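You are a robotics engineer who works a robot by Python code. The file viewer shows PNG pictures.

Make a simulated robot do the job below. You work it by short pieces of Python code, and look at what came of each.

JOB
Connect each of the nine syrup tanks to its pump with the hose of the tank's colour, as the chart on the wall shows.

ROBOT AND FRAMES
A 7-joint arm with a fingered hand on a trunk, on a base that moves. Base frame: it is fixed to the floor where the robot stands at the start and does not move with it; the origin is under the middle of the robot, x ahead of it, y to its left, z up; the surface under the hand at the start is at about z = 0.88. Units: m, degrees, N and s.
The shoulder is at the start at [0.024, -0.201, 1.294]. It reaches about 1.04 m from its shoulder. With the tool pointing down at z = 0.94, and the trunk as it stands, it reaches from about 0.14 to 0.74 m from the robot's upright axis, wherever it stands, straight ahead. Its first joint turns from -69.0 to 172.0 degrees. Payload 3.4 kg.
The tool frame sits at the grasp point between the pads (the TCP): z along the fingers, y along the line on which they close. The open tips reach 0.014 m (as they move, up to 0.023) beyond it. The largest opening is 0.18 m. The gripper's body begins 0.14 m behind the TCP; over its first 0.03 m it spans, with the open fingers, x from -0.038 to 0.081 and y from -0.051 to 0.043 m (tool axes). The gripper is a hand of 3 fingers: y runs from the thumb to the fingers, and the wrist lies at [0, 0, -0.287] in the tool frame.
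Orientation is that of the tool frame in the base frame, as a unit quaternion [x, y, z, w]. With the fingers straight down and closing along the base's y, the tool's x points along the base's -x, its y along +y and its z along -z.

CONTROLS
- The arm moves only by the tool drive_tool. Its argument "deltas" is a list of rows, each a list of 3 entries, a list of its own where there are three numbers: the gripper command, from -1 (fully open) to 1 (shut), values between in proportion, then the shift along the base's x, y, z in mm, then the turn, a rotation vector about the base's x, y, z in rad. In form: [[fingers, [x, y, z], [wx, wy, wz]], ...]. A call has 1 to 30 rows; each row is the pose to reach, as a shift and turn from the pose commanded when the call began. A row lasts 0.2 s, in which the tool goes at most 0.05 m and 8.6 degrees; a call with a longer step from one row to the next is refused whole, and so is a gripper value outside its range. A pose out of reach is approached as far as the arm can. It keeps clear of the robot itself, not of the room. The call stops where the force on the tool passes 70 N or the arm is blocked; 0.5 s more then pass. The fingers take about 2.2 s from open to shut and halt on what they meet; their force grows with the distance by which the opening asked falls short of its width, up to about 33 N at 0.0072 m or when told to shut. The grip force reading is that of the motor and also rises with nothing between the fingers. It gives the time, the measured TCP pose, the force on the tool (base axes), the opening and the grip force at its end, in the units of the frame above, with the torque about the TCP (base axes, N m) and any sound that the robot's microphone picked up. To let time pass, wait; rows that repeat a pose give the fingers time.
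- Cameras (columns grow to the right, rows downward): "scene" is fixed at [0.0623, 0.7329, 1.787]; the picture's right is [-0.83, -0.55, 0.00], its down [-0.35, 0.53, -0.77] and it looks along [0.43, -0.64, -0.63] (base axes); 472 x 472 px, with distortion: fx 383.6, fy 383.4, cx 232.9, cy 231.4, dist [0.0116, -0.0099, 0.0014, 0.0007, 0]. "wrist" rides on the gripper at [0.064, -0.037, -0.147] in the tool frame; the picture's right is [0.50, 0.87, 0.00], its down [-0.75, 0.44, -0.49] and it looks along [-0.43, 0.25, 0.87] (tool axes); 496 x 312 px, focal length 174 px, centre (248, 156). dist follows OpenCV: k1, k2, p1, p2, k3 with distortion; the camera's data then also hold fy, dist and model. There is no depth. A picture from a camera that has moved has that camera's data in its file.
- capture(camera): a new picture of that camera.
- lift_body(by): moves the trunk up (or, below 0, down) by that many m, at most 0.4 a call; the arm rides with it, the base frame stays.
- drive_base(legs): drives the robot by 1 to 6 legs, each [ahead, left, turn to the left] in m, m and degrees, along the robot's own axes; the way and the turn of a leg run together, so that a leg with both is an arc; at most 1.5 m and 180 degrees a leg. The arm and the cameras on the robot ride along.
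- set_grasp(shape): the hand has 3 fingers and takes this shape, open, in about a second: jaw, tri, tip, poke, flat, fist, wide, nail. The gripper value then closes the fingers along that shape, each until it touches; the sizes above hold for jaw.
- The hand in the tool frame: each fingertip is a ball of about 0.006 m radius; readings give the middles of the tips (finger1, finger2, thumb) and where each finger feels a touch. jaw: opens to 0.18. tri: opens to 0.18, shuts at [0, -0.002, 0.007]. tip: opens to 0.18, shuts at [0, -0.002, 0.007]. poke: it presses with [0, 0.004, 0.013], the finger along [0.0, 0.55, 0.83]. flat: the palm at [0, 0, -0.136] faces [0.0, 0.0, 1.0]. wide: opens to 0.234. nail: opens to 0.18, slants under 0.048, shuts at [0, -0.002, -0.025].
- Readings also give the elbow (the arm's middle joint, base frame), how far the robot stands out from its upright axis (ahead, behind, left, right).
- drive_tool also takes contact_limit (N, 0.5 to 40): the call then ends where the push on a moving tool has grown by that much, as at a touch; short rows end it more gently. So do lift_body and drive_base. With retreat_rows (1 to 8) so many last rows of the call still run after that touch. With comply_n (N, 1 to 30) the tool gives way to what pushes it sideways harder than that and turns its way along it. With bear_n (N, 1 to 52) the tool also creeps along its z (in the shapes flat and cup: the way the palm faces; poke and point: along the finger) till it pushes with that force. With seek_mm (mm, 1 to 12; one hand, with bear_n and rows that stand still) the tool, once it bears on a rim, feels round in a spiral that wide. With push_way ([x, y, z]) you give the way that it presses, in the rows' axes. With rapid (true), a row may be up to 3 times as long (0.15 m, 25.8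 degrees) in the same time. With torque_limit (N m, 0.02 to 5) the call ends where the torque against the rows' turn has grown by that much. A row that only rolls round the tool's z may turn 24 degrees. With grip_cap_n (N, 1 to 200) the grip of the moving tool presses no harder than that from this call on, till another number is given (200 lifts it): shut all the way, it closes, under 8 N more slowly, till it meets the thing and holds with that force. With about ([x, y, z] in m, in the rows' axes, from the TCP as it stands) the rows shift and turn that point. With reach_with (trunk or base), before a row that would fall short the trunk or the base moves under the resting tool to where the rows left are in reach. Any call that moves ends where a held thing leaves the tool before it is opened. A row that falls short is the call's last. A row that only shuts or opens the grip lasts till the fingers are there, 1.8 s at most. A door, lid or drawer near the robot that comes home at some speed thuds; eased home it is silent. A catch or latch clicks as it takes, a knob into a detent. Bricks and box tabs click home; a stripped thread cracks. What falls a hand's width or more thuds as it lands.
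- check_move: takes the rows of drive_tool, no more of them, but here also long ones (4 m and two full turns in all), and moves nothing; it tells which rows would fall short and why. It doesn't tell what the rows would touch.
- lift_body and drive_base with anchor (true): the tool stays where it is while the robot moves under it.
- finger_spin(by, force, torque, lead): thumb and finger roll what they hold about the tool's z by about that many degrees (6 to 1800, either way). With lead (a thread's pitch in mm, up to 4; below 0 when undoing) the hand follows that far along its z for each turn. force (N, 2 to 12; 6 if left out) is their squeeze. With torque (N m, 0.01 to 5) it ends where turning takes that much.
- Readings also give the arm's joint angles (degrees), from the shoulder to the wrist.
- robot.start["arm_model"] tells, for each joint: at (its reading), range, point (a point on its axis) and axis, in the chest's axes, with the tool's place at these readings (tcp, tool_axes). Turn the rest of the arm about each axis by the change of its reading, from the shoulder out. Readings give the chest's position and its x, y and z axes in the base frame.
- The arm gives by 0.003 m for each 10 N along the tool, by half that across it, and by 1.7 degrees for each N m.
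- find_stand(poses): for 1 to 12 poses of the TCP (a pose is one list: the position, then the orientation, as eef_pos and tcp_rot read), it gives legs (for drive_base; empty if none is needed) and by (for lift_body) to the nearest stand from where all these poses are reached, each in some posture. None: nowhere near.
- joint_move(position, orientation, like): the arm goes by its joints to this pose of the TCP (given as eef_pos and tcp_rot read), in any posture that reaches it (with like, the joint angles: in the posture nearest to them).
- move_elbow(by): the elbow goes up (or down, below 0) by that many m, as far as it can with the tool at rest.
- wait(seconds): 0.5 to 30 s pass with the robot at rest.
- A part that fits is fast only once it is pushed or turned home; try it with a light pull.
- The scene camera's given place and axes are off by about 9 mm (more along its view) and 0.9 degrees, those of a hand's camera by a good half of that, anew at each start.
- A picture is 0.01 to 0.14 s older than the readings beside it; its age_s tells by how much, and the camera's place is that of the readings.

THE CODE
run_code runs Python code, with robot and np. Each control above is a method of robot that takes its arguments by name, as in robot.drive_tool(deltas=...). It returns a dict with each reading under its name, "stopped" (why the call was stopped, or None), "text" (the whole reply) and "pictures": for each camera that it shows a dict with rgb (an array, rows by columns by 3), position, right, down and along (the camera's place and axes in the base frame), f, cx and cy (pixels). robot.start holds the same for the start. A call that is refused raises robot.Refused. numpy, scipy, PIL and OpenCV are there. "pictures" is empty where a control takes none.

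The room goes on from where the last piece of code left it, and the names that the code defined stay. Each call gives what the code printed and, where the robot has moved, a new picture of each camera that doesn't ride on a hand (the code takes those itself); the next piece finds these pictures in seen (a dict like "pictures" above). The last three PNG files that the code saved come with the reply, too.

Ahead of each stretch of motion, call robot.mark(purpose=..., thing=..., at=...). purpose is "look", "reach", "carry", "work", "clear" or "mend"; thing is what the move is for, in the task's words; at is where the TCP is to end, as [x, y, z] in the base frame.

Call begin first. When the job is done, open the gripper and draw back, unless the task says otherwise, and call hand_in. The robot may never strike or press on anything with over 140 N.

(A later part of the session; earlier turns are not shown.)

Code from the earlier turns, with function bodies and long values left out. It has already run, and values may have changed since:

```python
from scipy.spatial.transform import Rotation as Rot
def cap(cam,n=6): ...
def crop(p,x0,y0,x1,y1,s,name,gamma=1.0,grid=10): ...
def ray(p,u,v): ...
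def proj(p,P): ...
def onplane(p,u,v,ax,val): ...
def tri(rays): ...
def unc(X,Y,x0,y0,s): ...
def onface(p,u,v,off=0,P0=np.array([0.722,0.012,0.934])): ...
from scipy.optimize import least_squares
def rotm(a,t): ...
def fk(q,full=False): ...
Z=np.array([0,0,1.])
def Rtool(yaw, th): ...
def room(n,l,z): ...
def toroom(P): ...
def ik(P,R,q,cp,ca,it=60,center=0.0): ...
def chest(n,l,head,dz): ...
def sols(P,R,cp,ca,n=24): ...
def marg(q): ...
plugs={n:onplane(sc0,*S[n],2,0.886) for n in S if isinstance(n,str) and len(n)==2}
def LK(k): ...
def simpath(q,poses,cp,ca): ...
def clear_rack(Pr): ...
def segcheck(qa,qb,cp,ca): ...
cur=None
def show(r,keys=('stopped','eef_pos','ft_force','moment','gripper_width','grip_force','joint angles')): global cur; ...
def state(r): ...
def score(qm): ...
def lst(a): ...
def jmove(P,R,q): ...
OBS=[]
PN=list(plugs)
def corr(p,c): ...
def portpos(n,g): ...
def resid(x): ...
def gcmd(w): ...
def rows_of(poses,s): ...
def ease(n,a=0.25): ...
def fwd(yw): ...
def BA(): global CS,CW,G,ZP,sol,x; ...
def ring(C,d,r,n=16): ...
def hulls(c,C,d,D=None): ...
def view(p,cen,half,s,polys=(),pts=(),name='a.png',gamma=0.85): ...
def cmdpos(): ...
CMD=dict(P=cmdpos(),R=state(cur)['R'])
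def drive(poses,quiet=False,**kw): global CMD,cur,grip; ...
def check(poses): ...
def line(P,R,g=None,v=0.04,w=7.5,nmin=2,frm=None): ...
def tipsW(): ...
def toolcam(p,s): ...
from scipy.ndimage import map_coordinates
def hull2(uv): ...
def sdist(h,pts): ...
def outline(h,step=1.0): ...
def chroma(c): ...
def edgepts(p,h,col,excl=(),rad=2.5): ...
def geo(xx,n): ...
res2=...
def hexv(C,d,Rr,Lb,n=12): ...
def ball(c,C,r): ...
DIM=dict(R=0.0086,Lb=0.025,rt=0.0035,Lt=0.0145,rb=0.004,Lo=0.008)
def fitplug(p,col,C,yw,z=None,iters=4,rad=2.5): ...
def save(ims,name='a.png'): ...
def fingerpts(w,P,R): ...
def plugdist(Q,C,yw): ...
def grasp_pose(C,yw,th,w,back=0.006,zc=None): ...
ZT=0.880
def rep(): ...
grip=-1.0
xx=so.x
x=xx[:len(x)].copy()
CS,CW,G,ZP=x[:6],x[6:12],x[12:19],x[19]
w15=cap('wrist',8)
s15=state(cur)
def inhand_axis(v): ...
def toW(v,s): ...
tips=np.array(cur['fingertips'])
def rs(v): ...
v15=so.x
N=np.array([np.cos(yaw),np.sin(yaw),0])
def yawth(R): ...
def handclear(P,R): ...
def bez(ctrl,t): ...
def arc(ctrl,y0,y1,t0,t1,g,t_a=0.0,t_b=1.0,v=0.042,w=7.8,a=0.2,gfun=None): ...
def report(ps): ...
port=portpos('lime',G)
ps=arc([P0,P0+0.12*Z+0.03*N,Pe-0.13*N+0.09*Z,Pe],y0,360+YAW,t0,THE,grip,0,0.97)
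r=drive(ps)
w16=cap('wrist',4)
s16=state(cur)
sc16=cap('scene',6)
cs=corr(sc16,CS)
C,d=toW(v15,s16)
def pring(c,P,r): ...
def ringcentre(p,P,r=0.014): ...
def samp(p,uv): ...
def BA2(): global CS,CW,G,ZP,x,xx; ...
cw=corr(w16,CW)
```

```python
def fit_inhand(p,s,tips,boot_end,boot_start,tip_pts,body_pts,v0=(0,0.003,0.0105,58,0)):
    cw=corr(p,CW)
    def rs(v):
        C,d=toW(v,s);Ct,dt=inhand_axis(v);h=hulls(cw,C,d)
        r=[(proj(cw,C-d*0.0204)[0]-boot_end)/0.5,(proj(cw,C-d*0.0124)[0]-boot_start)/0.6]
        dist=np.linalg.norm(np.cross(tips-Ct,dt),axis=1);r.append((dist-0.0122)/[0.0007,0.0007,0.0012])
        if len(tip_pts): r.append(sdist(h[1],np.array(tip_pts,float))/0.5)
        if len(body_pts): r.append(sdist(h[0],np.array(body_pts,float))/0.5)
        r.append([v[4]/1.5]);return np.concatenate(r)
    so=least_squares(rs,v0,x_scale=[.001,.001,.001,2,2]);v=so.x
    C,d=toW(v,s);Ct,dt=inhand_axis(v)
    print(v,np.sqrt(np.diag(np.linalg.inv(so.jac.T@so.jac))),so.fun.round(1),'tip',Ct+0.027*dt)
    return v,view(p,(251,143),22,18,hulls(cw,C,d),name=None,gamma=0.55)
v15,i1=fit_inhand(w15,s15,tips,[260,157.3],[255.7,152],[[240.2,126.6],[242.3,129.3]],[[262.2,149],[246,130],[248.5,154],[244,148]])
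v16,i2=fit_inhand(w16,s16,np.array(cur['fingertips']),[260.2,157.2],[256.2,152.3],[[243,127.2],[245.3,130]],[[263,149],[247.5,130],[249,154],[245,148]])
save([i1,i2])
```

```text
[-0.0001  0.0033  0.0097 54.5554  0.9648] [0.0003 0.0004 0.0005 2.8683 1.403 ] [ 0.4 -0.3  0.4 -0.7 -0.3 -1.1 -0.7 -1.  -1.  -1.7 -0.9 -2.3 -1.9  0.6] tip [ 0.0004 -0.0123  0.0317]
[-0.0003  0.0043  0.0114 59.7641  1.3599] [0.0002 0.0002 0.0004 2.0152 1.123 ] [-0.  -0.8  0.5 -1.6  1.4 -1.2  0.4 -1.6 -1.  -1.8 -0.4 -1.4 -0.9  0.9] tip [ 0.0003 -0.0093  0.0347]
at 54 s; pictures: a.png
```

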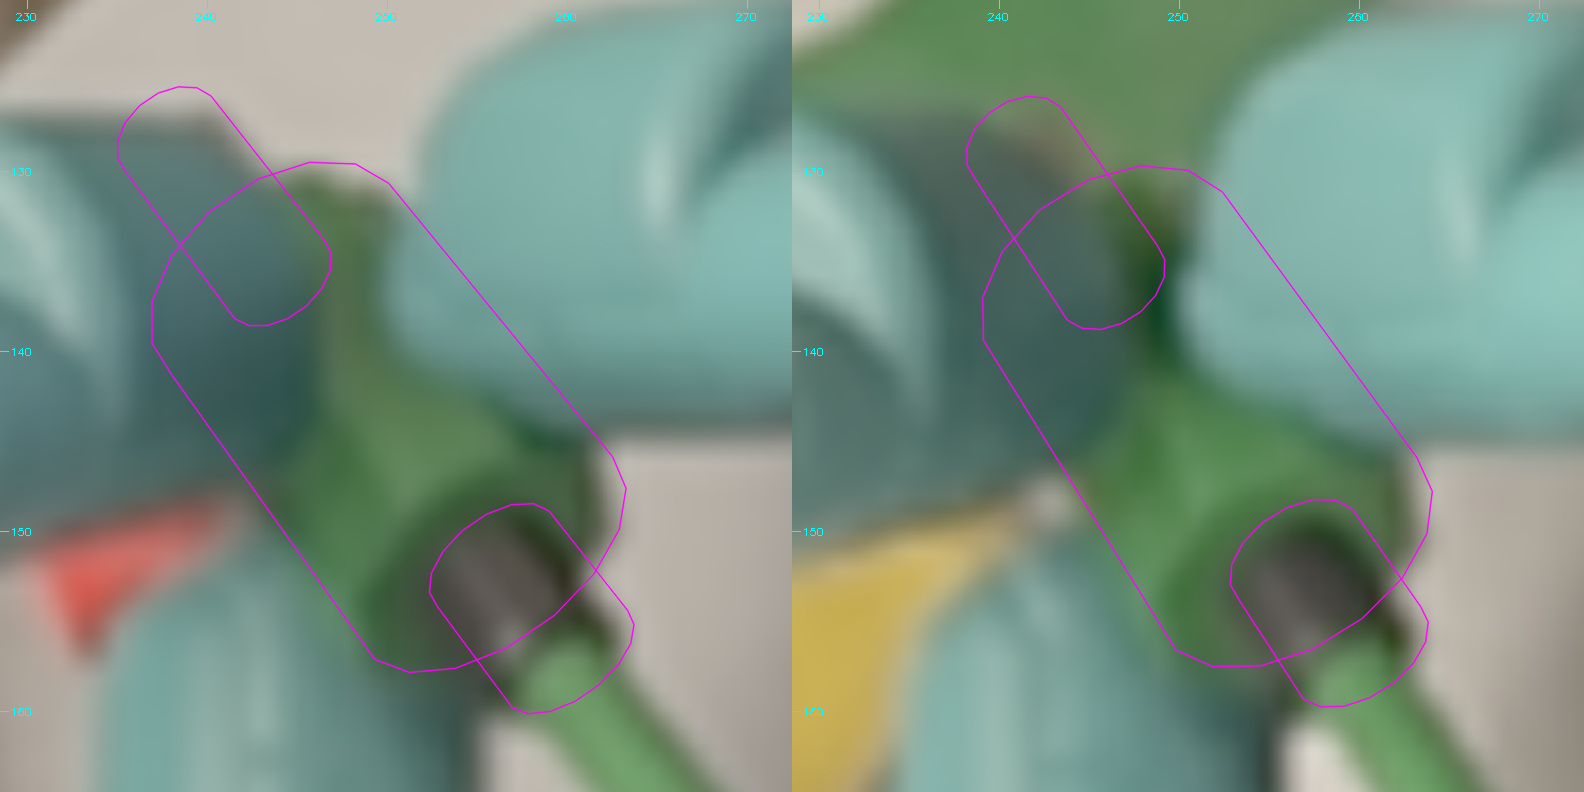

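```python
yaw=G[2]; N=np.array([np.cos(yaw),np.sin(yaw),0]); L=np.array([-np.sin(yaw),np.cos(yaw),0]); YAW=np.degrees(yaw);NF=portpos('cherry',G)@N
port=portpos('lime',G);TIP=np.array([0.0002,-0.009,0.035]);THE=60.5;Rp=Rtool(YAW,THE)
def tipoff(): 
    s=state(cur);return (toroom(s['P']+s['R']@TIP-port)*1000).round(1)
robot.mark(purpose='work',thing='green hose plug into the lime tank',at=lst(port+0.0145*N-Rp@TIP))
r=drive(line(port-0.005*N-Rp@TIP,Rp,v=0.012));print(tipoff())
e=state(cur)['P']-CMD['P'];e-=N*(e@N)
r=drive([(port+dn*N-Rp@TIP-0.5*e,Rp,grip) for dn in(-0.002,0.002,0.006,0.010,0.014,0.018)],contact_limit=5);rep();print(tipoff(),r['text'])
w17=cap('wrist',3);s17=state(cur);cw=corr(w17,CW)
view(w17,(245,138),30,14,[pring(cw,port,0.0042),pring(cw,port,0.014)],gamma=0.6);
```

```text
{'stopped': None, 'eef_pos': [0.6473, 0.1877, 0.9491], 'ft_force': [-1.2, 0.0, -0.5], 'moment': [0.02, 0.01, -0.03], 'gripper_width': 0.0156, 'grip_force': 16.0, 'joint angles': [78.5, 49.6, -136.2, 111.6, -7.1, -77.5, -45.2]} room [0.6683 0.087  0.9491] elbow [ 0.42 -0.2   1.32]
    touch [[0.0082, 0.0049, 0.0062], [-0.0085, 0.0051, 0.0061], [0.0004, -0.0026, 0.0076]]
   err mm [ 0.2  1.3 -0.7] [-0.2  0.2 -0.1]
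[-4.6  1.1 -0.8]
{'stopped': "stopped in row 6: the force on the tool changed by as much as was asked; the commanded pose now lies on the row's line, as far along as the tool got", 'eef_pos': [0.6614, 0.1889, 0.9488], 'ft_force': [-1.3, -0.3, 1.1], 'moment': [0.02, 0.0, -0.05], 'gripper_width': 0.0161, 'grip_force': 16.1, 'joint angles': [72.1, 51.9, -127.0, 108.9, -8.5, -75.0, -50.7]} room [0.6824 0.0861 0.9488] elbow [ 0.4  -0.21  1.3 ]
    touch [[0.0077, 0.0048, 0.0056], [-0.008, 0.0055, 0.0064], [0.0002, -0.0028, 0.0074]]
   err mm [ 1.4  1.1 -1. ] [-0.   0.2 -0. ]
   tips [[0.0112, 0.005, 0.0066], [-0.0115, 0.0043, 0.0065], [-0.0002, -0.0066, 0.005]] W [0.9412 0.9418 0.9521] meanF None
[ 9.5  0.3 -1.1] time: 56.8
eef_pos: [0.6614, 0.1889, 0.9488]
tcp_rot: [0.656, -0.563, 0.327, -0.381]
ft_force: [-1.3, -0.3, 1.1]
moment: [0.02, 0.0, -0.05]
gripper_width: 0.0161
grip_force: 16.1
shape: tri
fingertips: [[0.0112, 0.005, 0.0066], [-0.0115, 0.0043, 0.0065], [-0.0002, -0.0066, 0.005]]
touch: [[0.0077, 0.0048, 0.0056], [-0.008, 0.0055, 0.0064], [0.0002, -0.0028, 0.0074]]
joint angles: [72.1, 51.9, -127.0, 108.9, -8.5, -75.0, -50.7]
elbow: [0.4307, -0.1446, 1.2995]
joints allow a turn about the tool's z of: [330.0, -130.0]
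trunk travel left (down, up): [-0.5, 0.043]
robot x, y, heading: [-0.0388, 0.1468, 30.2]
stands out: [0.644, 0.284, 0.269, 0.579]
chest position: [-0.0327, 0.1439, 1.3961]
chest axes: [[0.865, 0.5017, -0.003], [-0.5017, 0.865, 0.0045], [0.0048, -0.0024, 1.0]]
stopped in row 6: the force on the tool changed by as much as was asked; the commanded pose now lies on the row's line, as far along as the tool got
at 57 s; pictures: scene, a.png
```

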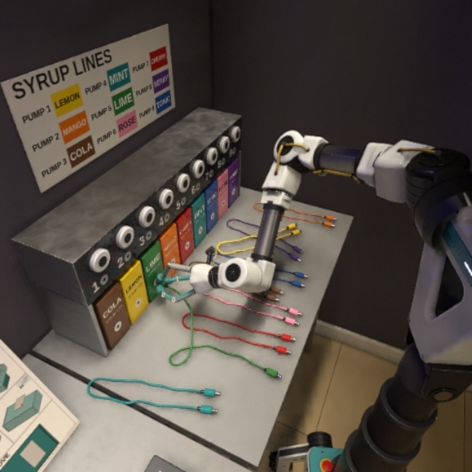

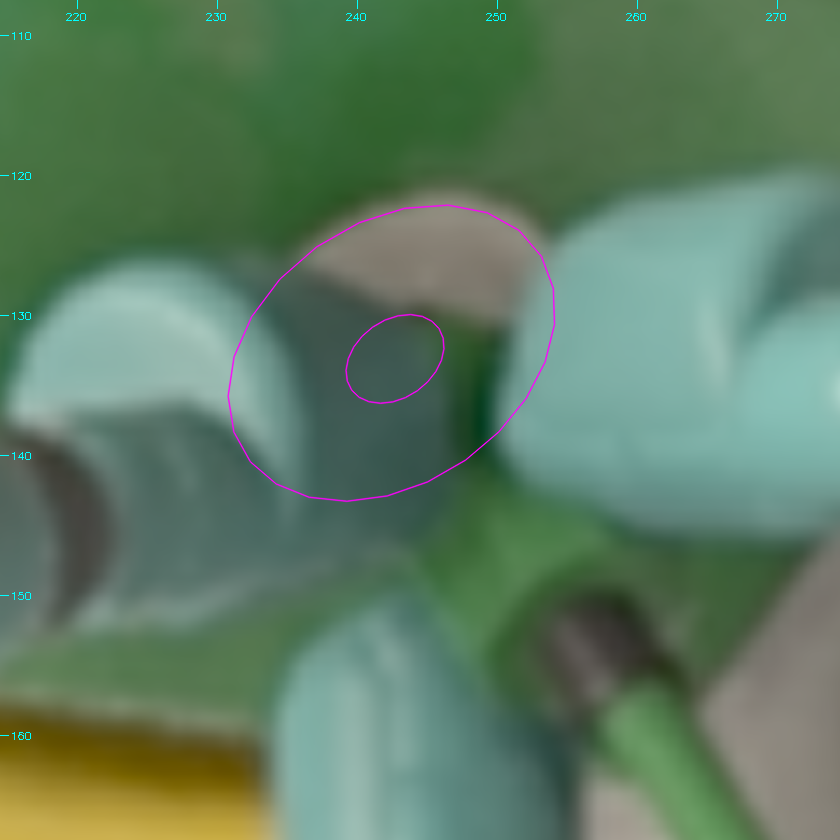

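```python
P=CMD['P'].copy()
r=drive([(P+dn*N,Rp,grip) for dn in(0.002,0.004,0.006,0.008,0.010,0.011,0.011)],contact_limit=16);rep();print(tipoff(),r['text'])
w18=cap('wrist',3);s18=state(cur);cw=corr(w18,CW)
view(w18,(245,138),30,14,[pring(cw,port,0.0042),pring(cw,port,0.014)],gamma=0.6);
```

```text
{'stopped': None, 'eef_pos': [0.6649, 0.1889, 0.9494], 'ft_force': [-13.5, -2.8, 3.2], 'moment': [-0.03, 0.08, 0.0], 'gripper_width': 0.0173, 'grip_force': 16.0, 'joint angles': [70.5, 52.7, -123.9, 108.5, -8.3, -73.9, -53.0]} room [0.6859 0.0855 0.9494] elbow [ 0.4  -0.22  1.29]
    touch [[0.0088, 0.0064, 0.0054], [-0.0081, 0.0064, 0.0059], [-0.0002, -0.0023, 0.0067]]
   err mm [-5.9 -0.6 -0.4] [-0.1  0.4  0.1]
   tips [[0.0126, 0.0056, 0.0056], [-0.0114, 0.0072, 0.0064], [0.0001, -0.0051, 0.0031]] W [0.9418 0.94   0.9523] meanF None
[12.9 -0.2 -0.6] time: 58.4
eef_pos: [0.6649, 0.1889, 0.9494]
tcp_rot: [0.658, -0.563, 0.326, -0.38]
ft_force: [-13.5, -2.8, 3.2]
moment: [-0.03, 0.08, 0.0]
gripper_width: 0.0173
grip_force: 16.0
shape: tri
fingertips: [[0.0126, 0.0056, 0.0056], [-0.0114, 0.0072, 0.0064], [0.0001, -0.0051, 0.0031]]
touch: [[0.0088, 0.0064, 0.0054], [-0.0081, 0.0064, 0.0059], [-0.0002, -0.0023, 0.0067]]
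joint angles: [70.5, 52.7, -123.9, 108.5, -8.3, -73.9, -53.0]
elbow: [0.4294, -0.1516, 1.2902]
joints allow a turn about the tool's z of: [330.0, -130.0]
trunk travel left (down, up): [-0.5, 0.043]
robot x, y, heading: [-0.0388, 0.1469, 30.2]
stands out: [0.646, 0.284, 0.269, 0.58]
chest position: [-0.0363, 0.1434, 1.3936]
chest axes: [[0.8651, 0.5016, -0.0014], [-0.5016, 0.8651, 0.0036], [0.003, -0.0024, 1.0]]
at 58 s; pictures: scene, a.png
```

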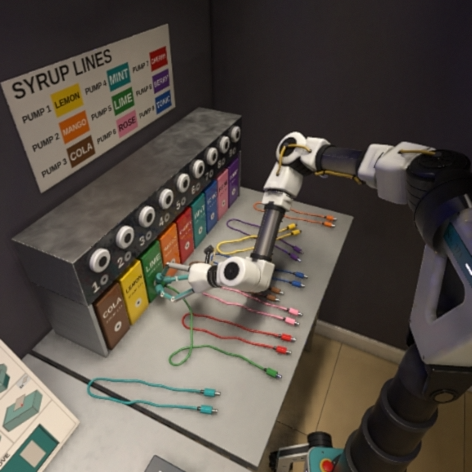

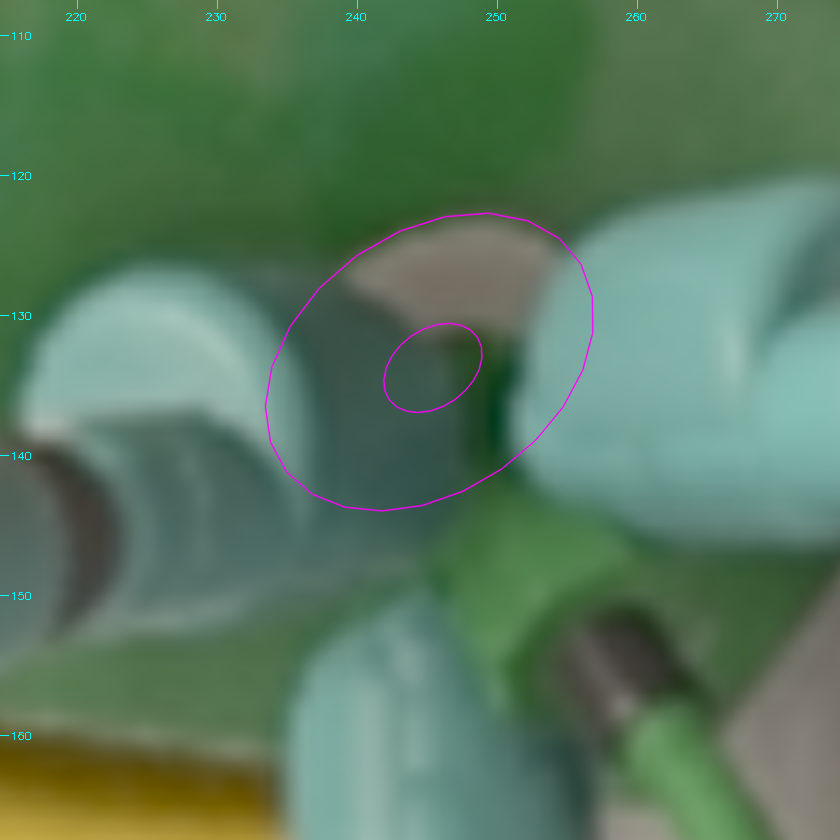

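```python
DIM.update(R=0.0082)
def depth_from_boot(p,uv,port):
    c=corr(p,CW);so=least_squares(lambda t:proj(c,port+N*(t[0]-0.0474))[0]-uv,[0.01],x_scale=0.001);return so.x[0],so.fun
for p,uv in((w17,[260,157.2]),(w18,[261.7,158.5])): print(depth_from_boot(p,uv,port))
sc18=cap('scene',8);cs=corr(sc18,CS);t=depth_from_boot(w18,[261.7,158.5],port)[0]
save([view(w18,(251,143),22,18,hulls(cw,port+N*(t-0.027),N),name=None,gamma=0.55),view(sc18,proj(cs,port)[0]+[5,2],22,18,[pring(cs,port,0.014)],name=None,gamma=0.7)])
```

```text
(np.float64(0.006842981290139768), array([-0.3681,  0.2561]))
(np.float64(0.007894253473006008), array([ 0.8564, -0.6088]))
at 58 s; pictures: a.png
```

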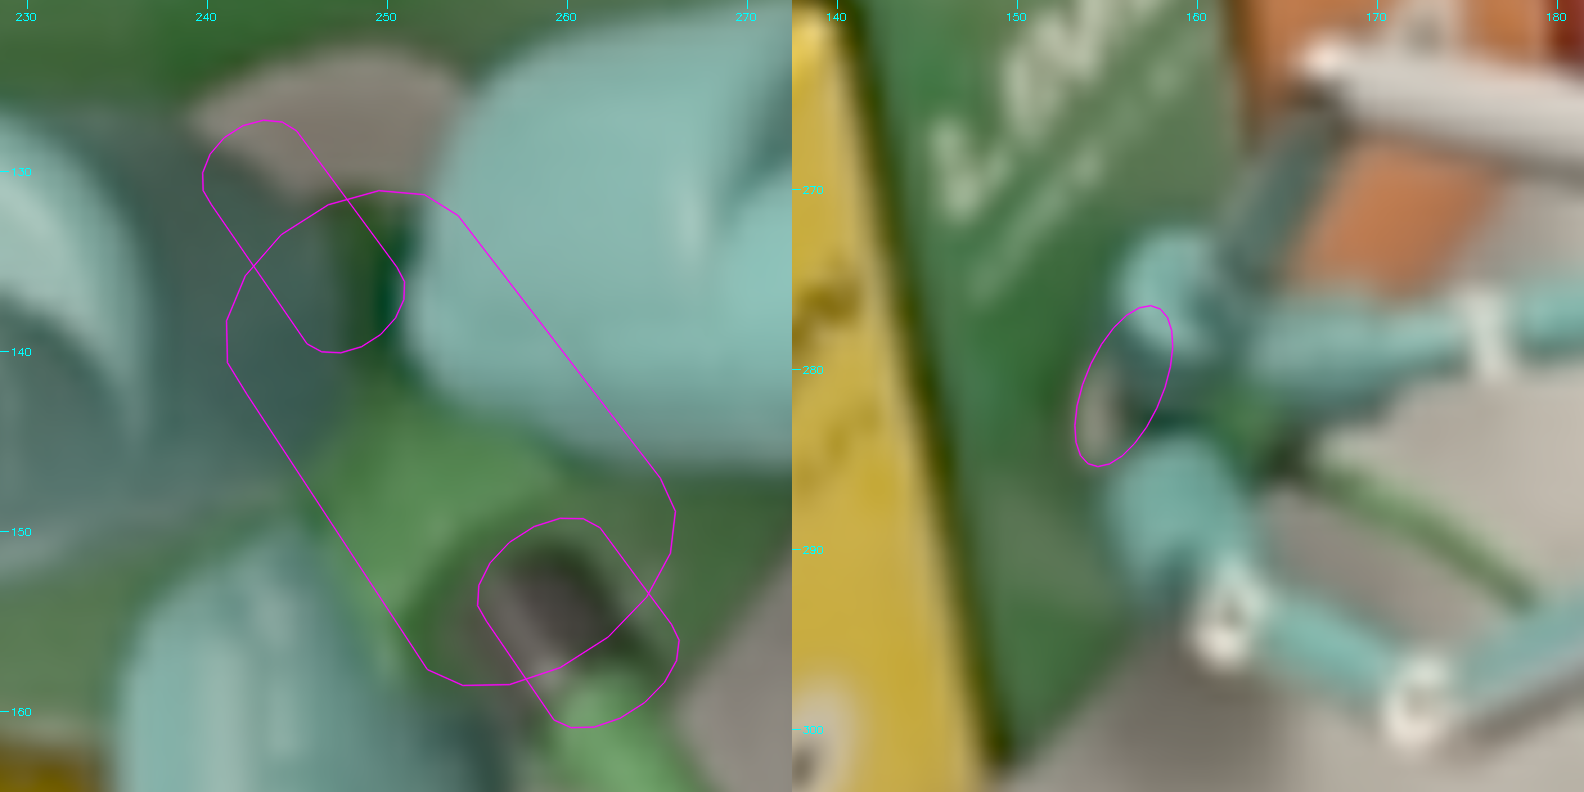

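```python
P=CMD['P'].copy()
r=drive([(P+dn*N,Rp,gcmd(0.004)) for dn in(0.0,0.002,0.004,0.006,0.008,0.008,0.008)],grip_cap_n=26,contact_limit=14);rep();print(tipoff(),r['text'])
w19=cap('wrist',3);s19=state(cur);cw=corr(w19,CW)
save([view(w19,(251,143),25,18,[pring(cw,port,0.014)],name=None,gamma=0.55)])
```

```text
{'stopped': "stopped in row 7: the force on the tool changed by as much as was asked; the commanded pose now lies on the row's line, as far along as the tool got", 'eef_pos': [0.675, 0.1905, 0.9537], 'ft_force': [-5.5, -1.0, 3.9], 'moment': [-0.02, -0.01, -0.04], 'gripper_width': 0.0097, 'grip_force': 4.9, 'joint angles': [70.9, 52.6, -123.4, 107.8, -7.9, -73.2, -53.4]} room [0.6961 0.0856 0.9537] elbow [ 0.4  -0.21  1.29]
    heard snap
   err mm [-1.7  0.1  1.5] [-0.1  0.1 -0.1]
   tips [[0.008, -0.0013, 0.0055], [-0.0078, 0.0001, 0.0043], [-0.0004, 0.001, 0.0015]] W [0.9521 0.9515 0.9521] meanF [-13.95, -4.24, 5.57]
[23.2 -0.3  3.8] time: 60.7
eef_pos: [0.675, 0.1905, 0.9537]
tcp_rot: [0.656, -0.563, 0.328, -0.381]
ft_force: [-5.5, -1.0, 3.9]
mean force: [-13.95, -4.24, 5.57]
moment: [-0.02, -0.01, -0.04]
gripper_width: 0.0097
grip_force: 4.9
shape: tri
fingertips: [[0.008, -0.0013, 0.0055], [-0.0078, 0.0001, 0.0043], [-0.0004, 0.001, 0.0015]]
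joint angles: [70.9, 52.6, -123.4, 107.8, -7.9, -73.2, -53.4]
elbow: [0.4285, -0.1473, 1.2926]
joints allow a turn about the tool's z of: [330.0, -130.0]
trunk travel left (down, up): [-0.499, 0.044]
robot x, y, heading: [-0.0386, 0.1468, 30.2]
stands out: [0.657, 0.285, 0.269, 0.58]
chest position: [-0.0344, 0.1428, 1.3917]
chest axes: [[0.865, 0.5017, -0.002], [-0.5017, 0.865, 0.004], [0.0038, -0.0025, 1.0]]
heard: snap
stopped in row 7: the force on the tool changed by as much as was asked; the commanded pose now lies on the row's line, as far along as the tool got
at 61 s; pictures: scene, a.png
```

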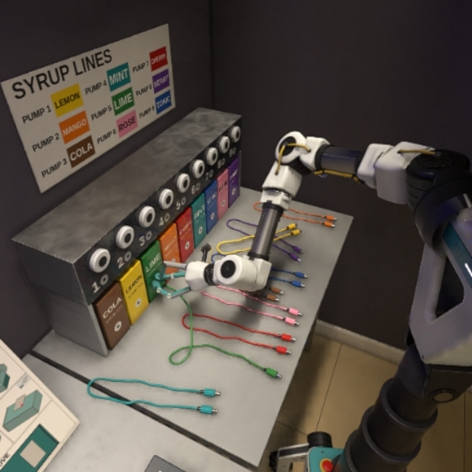

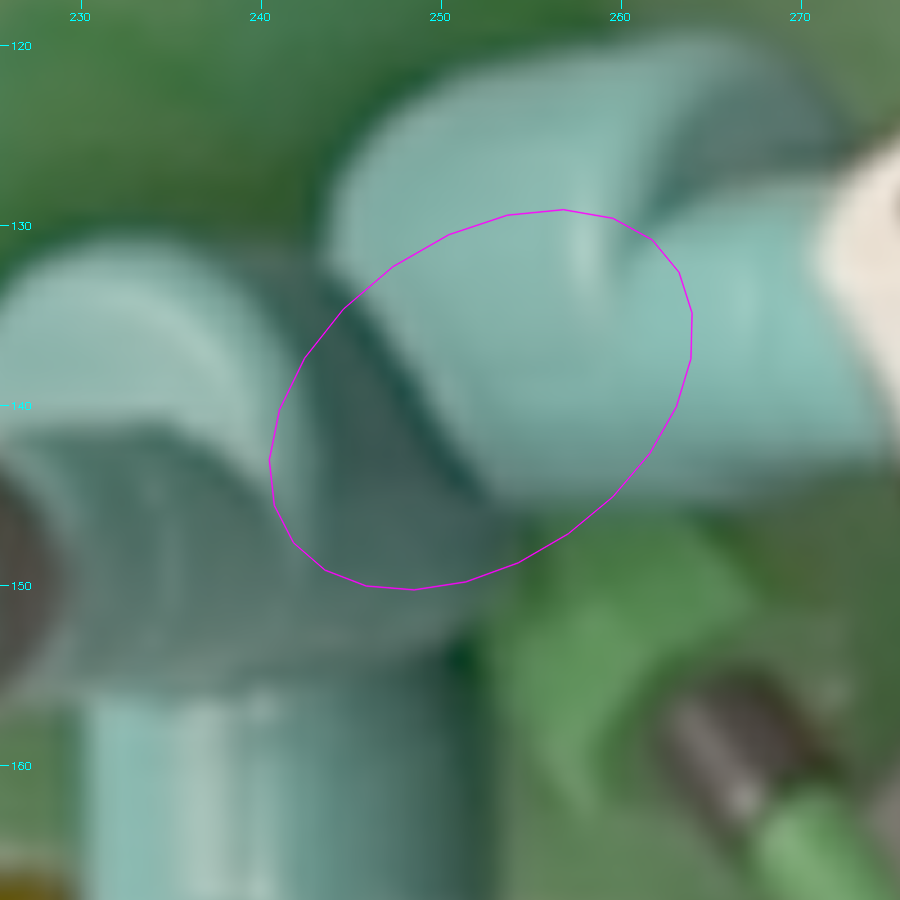

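```python
t,f=depth_from_boot(w19,[269.7,163.2],port);print(t,f)
sc19=cap('scene',8);cs=corr(sc19,CS)
save([view(w19,(258,150),26,16,hulls(cw,port+N*(t-0.027),N),name=None,gamma=0.55),view(sc19,proj(cs,port)[0]+[5,2],26,16,hulls(cs,port+N*(t-0.027),N),name=None,gamma=0.7)])
```

```text
0.010781431875819468 [-0.3043  0.2214]
at 61 s; pictures: a.png
```

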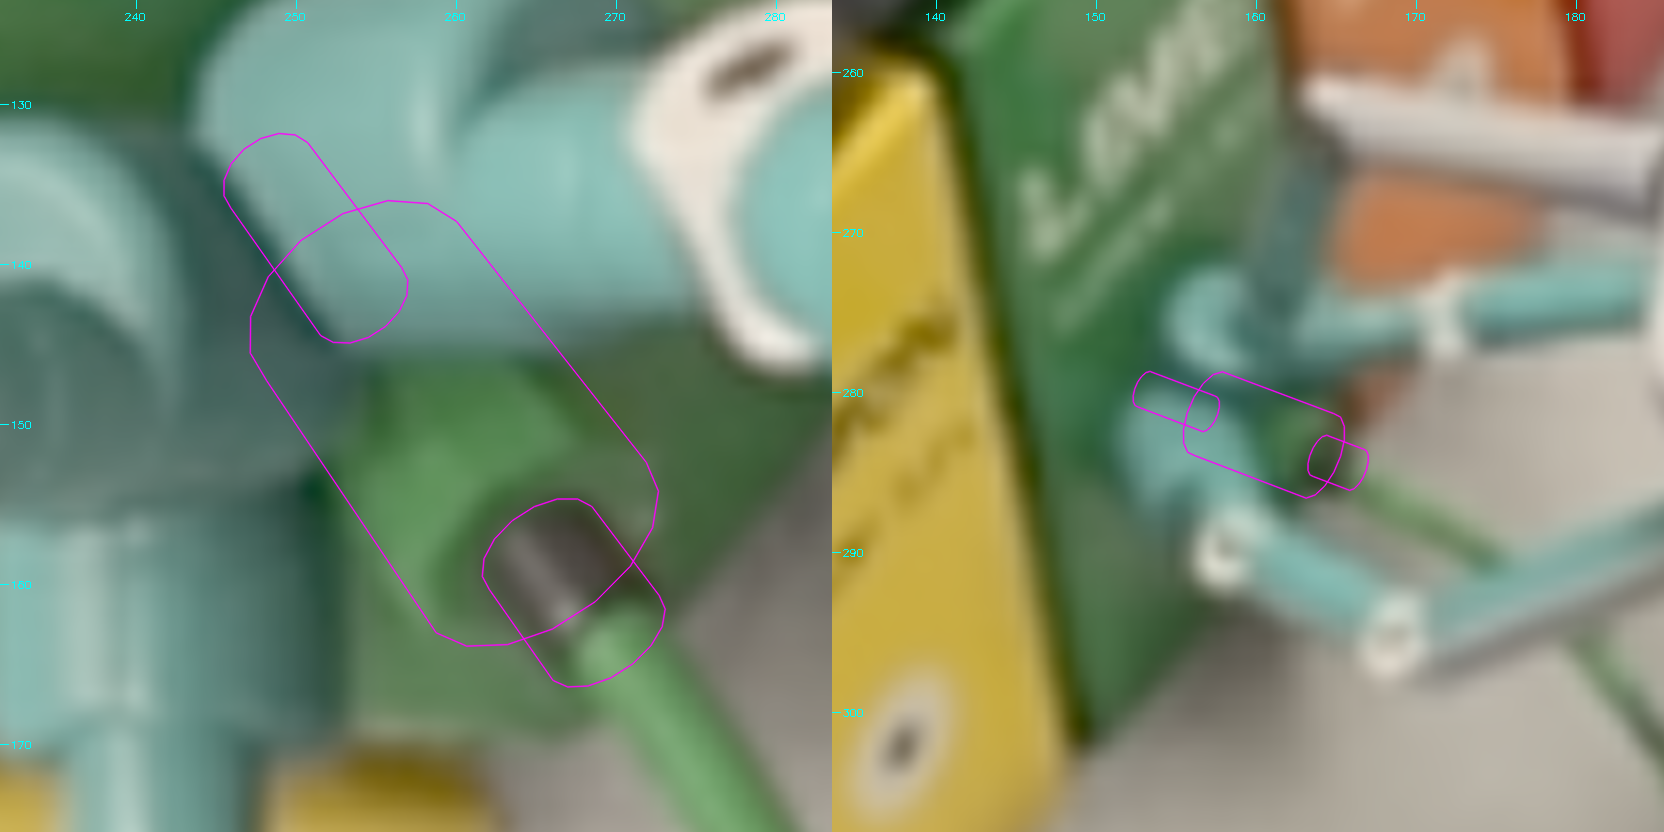

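```python
def drive(poses,quiet=False,**kw):
    global grip,cur,CMD
    r=robot.drive_tool(deltas=rows_of(poses,CMD),**kw); grip=poses[-1][2]; cur=r
    if r['stopped'] is None and not any(k in kw for k in('bear_n','comply_n','seek_mm')): CMD=dict(P=poses[-1][0].copy(),R=poses[-1][1].copy())
    else:
        k='fingertips at the last pose, as now bent (base frame)';s=state(r)
        Pc=np.array(robot.check_move(deltas=[[grip,[0,0,0],[0,0,0]]])[k]).mean(0)-s['R']@np.mean(r['fingertips'],0)
        CMD=dict(P=Pc,R=poses[-1][1].copy() if Rot.from_matrix(poses[-1][1]@s['R'].T).magnitude()<0.03 else s['R'])
    if not quiet: brief(r)
    return r
def brief(r):
    s=state(r)
    print('t=%.1f'%r['time'],'room',toroom(s['P']).round(4),'err',(toroom(s['P']-CMD['P'])*1000).round(1),'F',toroom(np.array(r['ft_force'])).round(1),'w',r['gripper_width'],'gf',r['grip_force'],'q',s['q'].round(0).astype(int),'elb',toroom(np.array(r['elbow'])).round(2),
          ('STOP '+r['stopped'][:75]) if r['stopped'] else '',('HEARD '+str(r['heard'])) if 'heard' in r else '')
    if 'touch' in r: print('      touch',r['touch'],'tips',r['fingertips'])
PC=np.array([0,0.005,0.0063])
Pg=port-0.0205*N-0.0025*Z-Rp@PC;P=CMD['P'].copy();print(toroom(Pg),toroom(P))
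g=gcmd(0.030)
r=drive([(P-0.010*N+0.001*Z,Rp,grip),(P-0.017*N,Rp,g),(Pg+0.001*Z,Rp,g),(Pg,Rp,g),(Pg,Rp,g)])
w20=cap('wrist',3);cw=corr(w20,CW);i1=view(w20,(251,143),28,14,hulls(cw,port+N*(0.011-0.027),N),name=None,gamma=0.55)
r=drive([(Pg,Rp,gcmd(0.012))]*2,grip_cap_n=14)
r=drive([(Pg-dn*N,Rp,grip) for dn in(0.002,0.004,0.005,0.005)],contact_limit=5);print(r.get('mean force'))
w21=cap('wrist',3);cw=corr(w21,CW);i2=view(w21,(251,143),28,14,hulls(cw,port+N*(0.011-0.027),N),name=None,gamma=0.55)
save([i1,i2])
```

```text
[0.6843 0.0856 0.9453] [0.6978 0.0852 0.9522]
t=62.0 room [0.6851 0.0855 0.9454] err [ 0.8 -0.1  0.1] F [-0.2  0.8  0.2] w 0.0297 gf 0.1 q [  69   52 -124  108   -9  -75  -53] elb [ 0.4  -0.21  1.28]  
      touch [None, None, [0.0029, -0.0223, 0.015]] tips [[0.0195, 0.0113, 0.0083], [-0.02, 0.0113, 0.0081], [0.0, -0.0196, 0.0071]]
t=63.4 room [0.684  0.0845 0.9455] err [-0.3 -1.1  0.2] F [ 0.4 -0.8  0.6] w 0.0186 gf 9.3 q [  69   52 -124  108   -9  -75  -53] elb [ 0.4  -0.21  1.28]  
      touch [[0.009, 0.0063, 0.0056], [-0.007, 0.0052, 0.0064], [-0.0002, -0.0082, 0.0072]] tips [[0.013, 0.0063, 0.0068], [-0.0112, 0.0058, 0.0065], [0.0006, -0.0125, 0.0055]]
t=64.7 room [0.6844 0.0851 0.945 ] err [ 1.1 -0.5 -0.1] F [2.3 0.1 0.2] w 0.018 gf 13.8 q [  69   52 -123  108   -9  -75  -53] elb [ 0.4  -0.21  1.28] STOP stopped in row 4: the force on the tool changed by as much as was asked; th 
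      touch [[0.0089, 0.0059, 0.0063], [-0.0072, 0.0051, 0.0058], [0.0004, -0.007, 0.0073]] tips [[0.013, 0.0063, 0.0068], [-0.0113, 0.0052, 0.0053], [0.0003, -0.0116, 0.0049]]
None
at 65 s; pictures: scene, a.png
```

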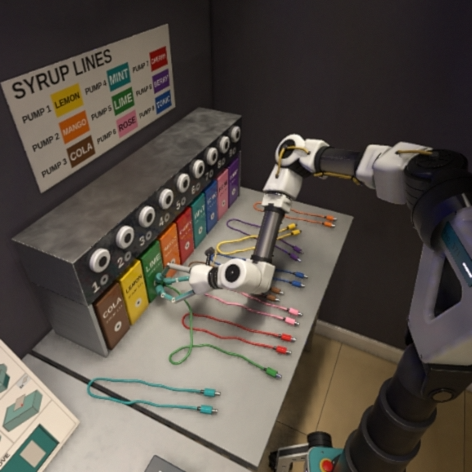

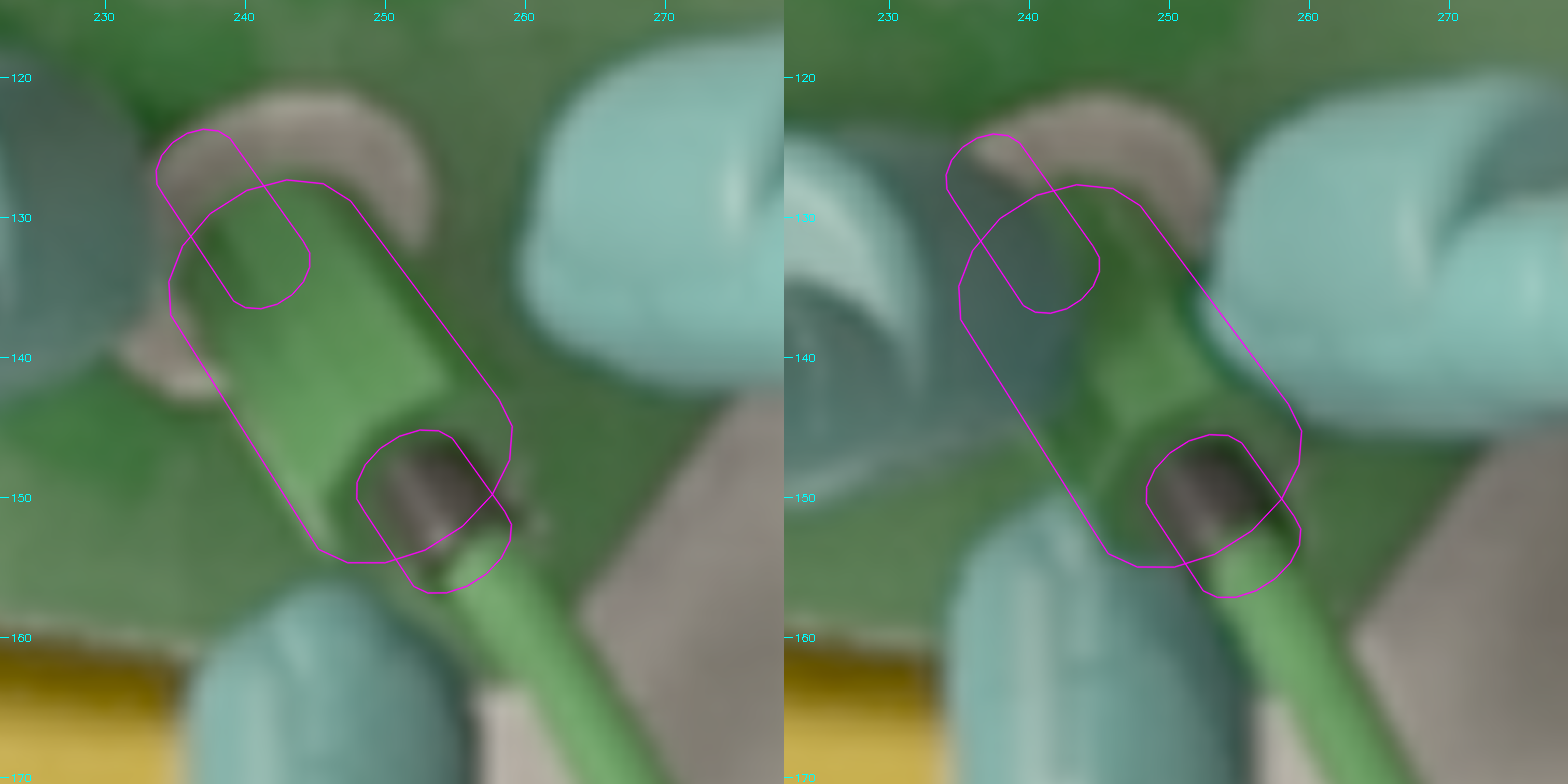

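```python
P=CMD['P'].copy()
r=drive([(P+dn*N,Rp,gcmd(0.004)) for dn in(0.003,0.006,0.009,0.012,0.013,0.013)],grip_cap_n=26,contact_limit=24);print(r.get('mean force'))
w22=cap('wrist',2);cw=corr(w22,CW);i3=view(w22,(251,143),28,14,hulls(cw,port+N*(0.011-0.027),N),name=None,gamma=0.55)
save([i2,i3])
```

```text
t=66.4 room [0.6882 0.0849 0.9473] err [-8.1 -0.7  2.2] F [-13.2  -3.7   7.9] w 0.0189 gf 25.9 q [  70   52 -123  107   -9  -74  -53] elb [ 0.4  -0.22  1.29]  
      touch [[0.0094, 0.0062, 0.0059], [-0.0074, 0.0066, 0.0067], [0.0018, -0.0026, 0.0055]] tips [[0.0123, 0.0054, 0.0064], [-0.011, 0.0066, 0.0053], [-0.0006, -0.005, 0.0008]]
None
at 66 s; pictures: scene, a.png
```

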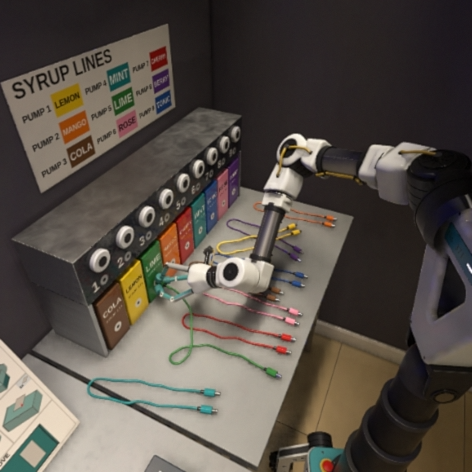

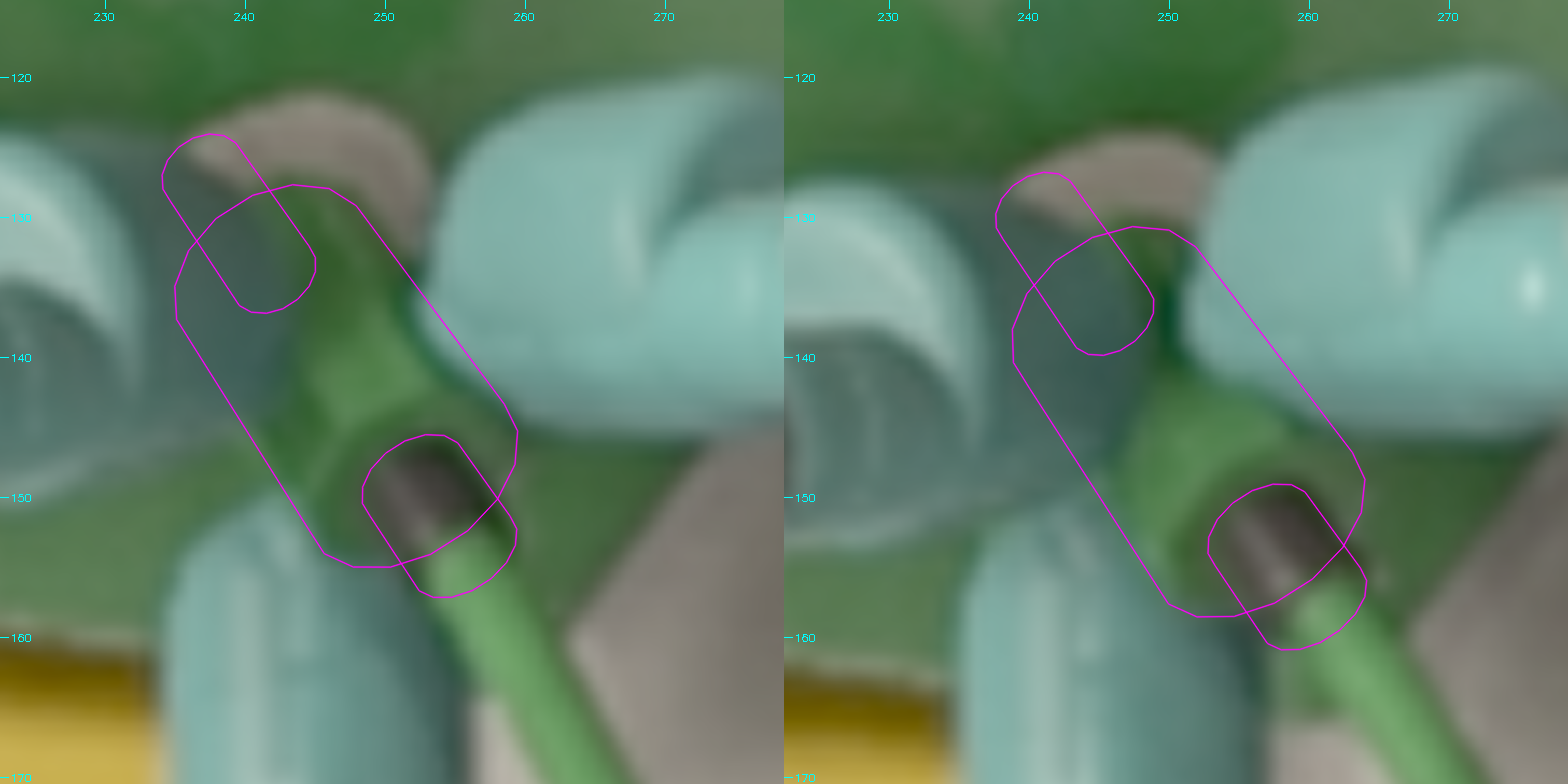

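```python
for i,n in enumerate(PN): plugs[n]=np.r_[x[20+2*i:22+2*i],ZP]
sc=cap('scene',6);cs=corr(sc,CS)
crop(sc,150,190,350,430,5,'a.png',0.9)
for n in PN: print(n,toroom(plugs[n]).round(3),proj(cs,plugs[n])[0].round(1))
WO=0.029;WH=0.066
def pick_poses(C,yw,th,side=0.0):
    # side: lateral offset of the hand (+ = to the plug's left)
    P,R=grasp_pose(C,yw,th,WO,back=0.005,zc=0.8873)
    return P+side*fwd(yw+90),R
def hover_of(C,yw,th):
    P,R=pick_poses(C,yw,th);return P-0.018*fwd(yw)+0.042*Z,R
def plan_leave(C,yw,th,top=0.07,out=0.13):
    P0=CMD['P'];y0,t0=yawth(CMD['R']);H,R=hover_of(C,yw,th);R0_=CMD['R'];g=gcmd(WO)
    rel=[(P0-0.005*N,R0_,g)]
    A=P0-0.005*N
    ps=arc([A,A-out*N+0.12*Z,H+top*Z-0.05*N,H],y0,yw,t0,th,g,0.08,0.97,gfun=lambda t:g if t<0.3 else gcmd(WH),w=8.3)
    return rel+ps
keep=CMD;CMD=dict(P=CMD['P']-0.012*N,R=CMD['R'])
ps=plan_leave(plugs['c1'],184,49);CMD=keep
report(ps)
print([round(handclear(P,R)[0],3) for P,R,g in ps])
```

```text
o1 [ 0.328 -0.52   0.888] [329.3 217.2]
o2 [ 0.325 -0.478  0.888] [327.4 223.6]
y1 [ 0.446 -0.404  0.888] [290.5 225.9]
y2 [ 0.419 -0.377  0.888] [295.1 232.1]
v1 [ 0.385 -0.292  0.888] [296.6 248.8]
v2 [ 0.382 -0.25   0.888] [293.6 256.5]
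b1 [ 0.34  -0.176  0.888] [298.8 274.4]
b2 [ 0.337 -0.135  0.888] [295.7 283.2]
c1 [ 0.385 -0.081  0.888] [275.2 289.9]
c2 [ 0.387 -0.046  0.888] [270.8 297.4]
p1 [ 0.307 -0.026  0.888] [293.6 311.2]
p2 [0.306 0.01  0.888] [290.  320.3]
r1 [0.299 0.069 0.888] [285.5 336.9]
r2 [0.298 0.111 0.888] [280.6 349.1]
g1 [0.336 0.178 0.888] [258.1 363.9]
g2 [0.329 0.226 0.888] [253.2 380.7]
m1 [0.416 0.3   0.888] [208.6 392. ]
m2 [0.403 0.339 0.888] [205.4 408.9]
rows 33 clear rack -0.020 table 0.049 | would fall short: row 29 (row 29: joint 3, 6 at its end (1 is at the shoulder); short by 0.004 m and 238.0 degrees; another posture of the arm reaches the last pose; with reach_with the robot looks for a place from which the rows are in reach)
[np.float64(0.0), np.float64(0.0), np.float64(0.0), np.float64(0.005), np.float64(0.013), np.float64(0.025), np.float64(0.039), np.float64(0.056), np.float64(0.074), np.float64(0.093), np.float64(0.113), np.float64(0.132), np.float64(0.152), np.float64(0.163), np.float64(0.166), np.float64(0.169), np.float64(0.161), np.float64(0.141), np.float64(0.121), np.float64(0.099), np.float64(0.076), np.float64(0.055), np.float64(0.036), np.float64(0.019), np.float64(0.006), np.float64(-0.004), np.float64(-0.012), np.float64(-0.015), np.float64(-0.016), np.float64(-0.017), np.float64(-0.019), np.float64(-0.02), np.float64(-0.02)]
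at 66 s; pictures: scene, a.png
```

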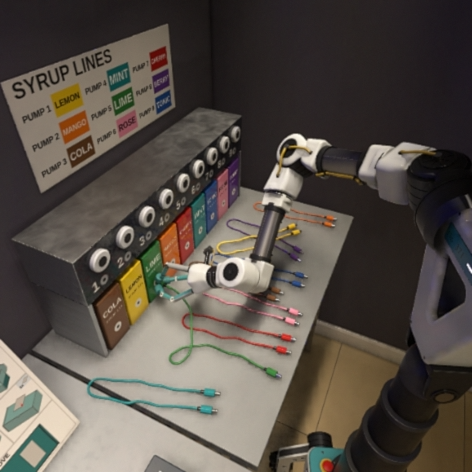

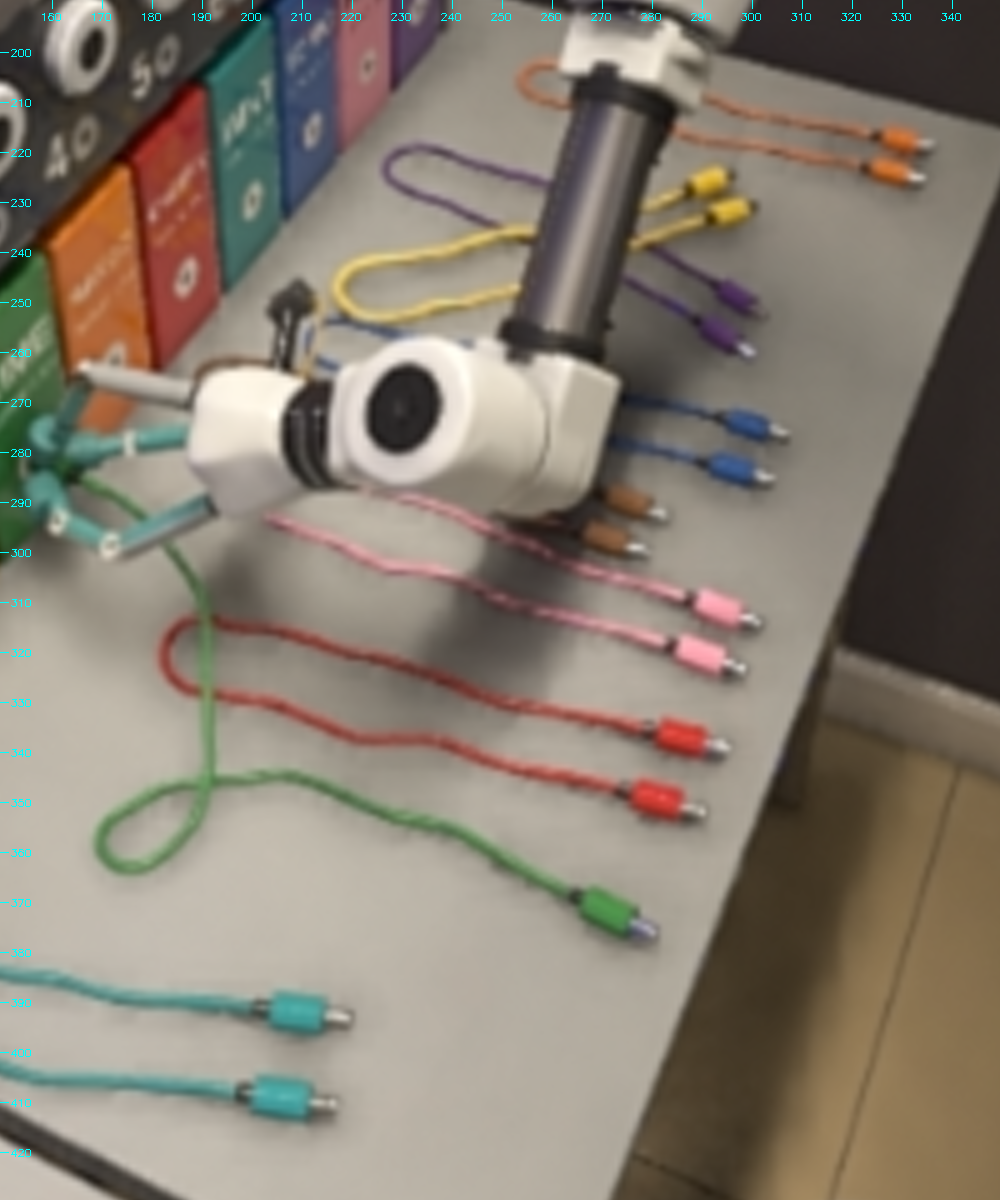

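```python
def rows_of(poses,s):
    out=[];prev=np.zeros(3)
    for P,R,g in poses:
        rv=Rot.from_matrix(R@s['R'].T).as_rotvec();a=np.linalg.norm(rv)
        if a>1e-6:
            alt=rv*(a-2*np.pi)/a
            if np.linalg.norm(alt-prev)<np.linalg.norm(rv-prev): rv=alt
        prev=rv;out.append([float(g),lst((P-s['P'])*1000),lst(rv)])
    return out
HP=np.array([[0,-0.012,0.030],[0,-0.062,-0.068],[0.054,0.031,-0.068],[-0.054,0.031,-0.068],[0.07,-0.04,-0.15],[0,0,-0.16],[0,0,-0.22],[0,0,-0.287]]);HR=np.array([0,0.01,0.01,0.01,0.02,0.05,0.035,0.056])
DONE=['lime']
def handclear(P,R,plugsin=True):
    Q=toroom(HP@R.T+P)
    dl=np.maximum(Q[:,1]-0.335,0)
    d=np.sqrt(np.maximum(NF-Q[:,0],0)**2+dl**2+np.maximum(Q[:,2]-1.23,0)**2)
    d=np.minimum(d,np.sqrt(np.maximum(NF-0.02-Q[:,0],0)**2+dl**2+np.maximum(np.abs(Q[:,2]-1.187)-0.028,0)**2))
    d=d-HR
    if plugsin:
        for n in DONE:
            p=toroom(portpos(n,G));dd=np.sqrt(np.maximum(NF-0.04-Q[:,0],0)**2+(Q[:,1]-p[1])**2+(Q[:,2]-p[2])**2)-0.008-HR
            d[1:]=np.minimum(d[1:],dd[1:])
    return min(d[1:].min(),(Q[:,1]-HR+0.655).min()),(Q[:,2]-HR-ZT).min()
def hover_of(C,yw,th):
    P,R=pick_poses(C,yw,th);return P-0.012*fwd(yw)+0.040*Z,R
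def plan_leave(C,yw,th,frm,top=0.05,out=0.14,side=0.08):
    P0=frm['P'];y0,t0=yawth(frm['R']);H,R=hover_of(C,yw,th);g=gcmd(WO)
    A=P0-0.005*N
    return [(A,frm['R'],g)]+arc([A,A-out*N+0.12*Z,H+top*Z-side*N,H],y0,yw,t0,th,g,0.08,1.0,gfun=lambda t:g if t<0.3 else gcmd(WH),w=8.4,a=0.14)
F0=dict(P=CMD['P']-0.012*N,R=CMD['R'])
ps=plan_leave(plugs['c1'],184,51,F0)
report(ps)
print([float(round(handclear(P,R)[0],3)) for P,R,g in ps])
```

```text
rows 29 clear rack 0.018 table 0.050 | every row is in reach
[0.047, 0.049, 0.056, 0.068, 0.084, 0.102, 0.12, 0.137, 0.144, 0.15, 0.154, 0.156, 0.158, 0.16, 0.163, 0.167, 0.157, 0.136, 0.116, 0.096, 0.078, 0.062, 0.048, 0.037, 0.028, 0.022, 0.02, 0.018, 0.018]
at 66 s; pictures: scene
```

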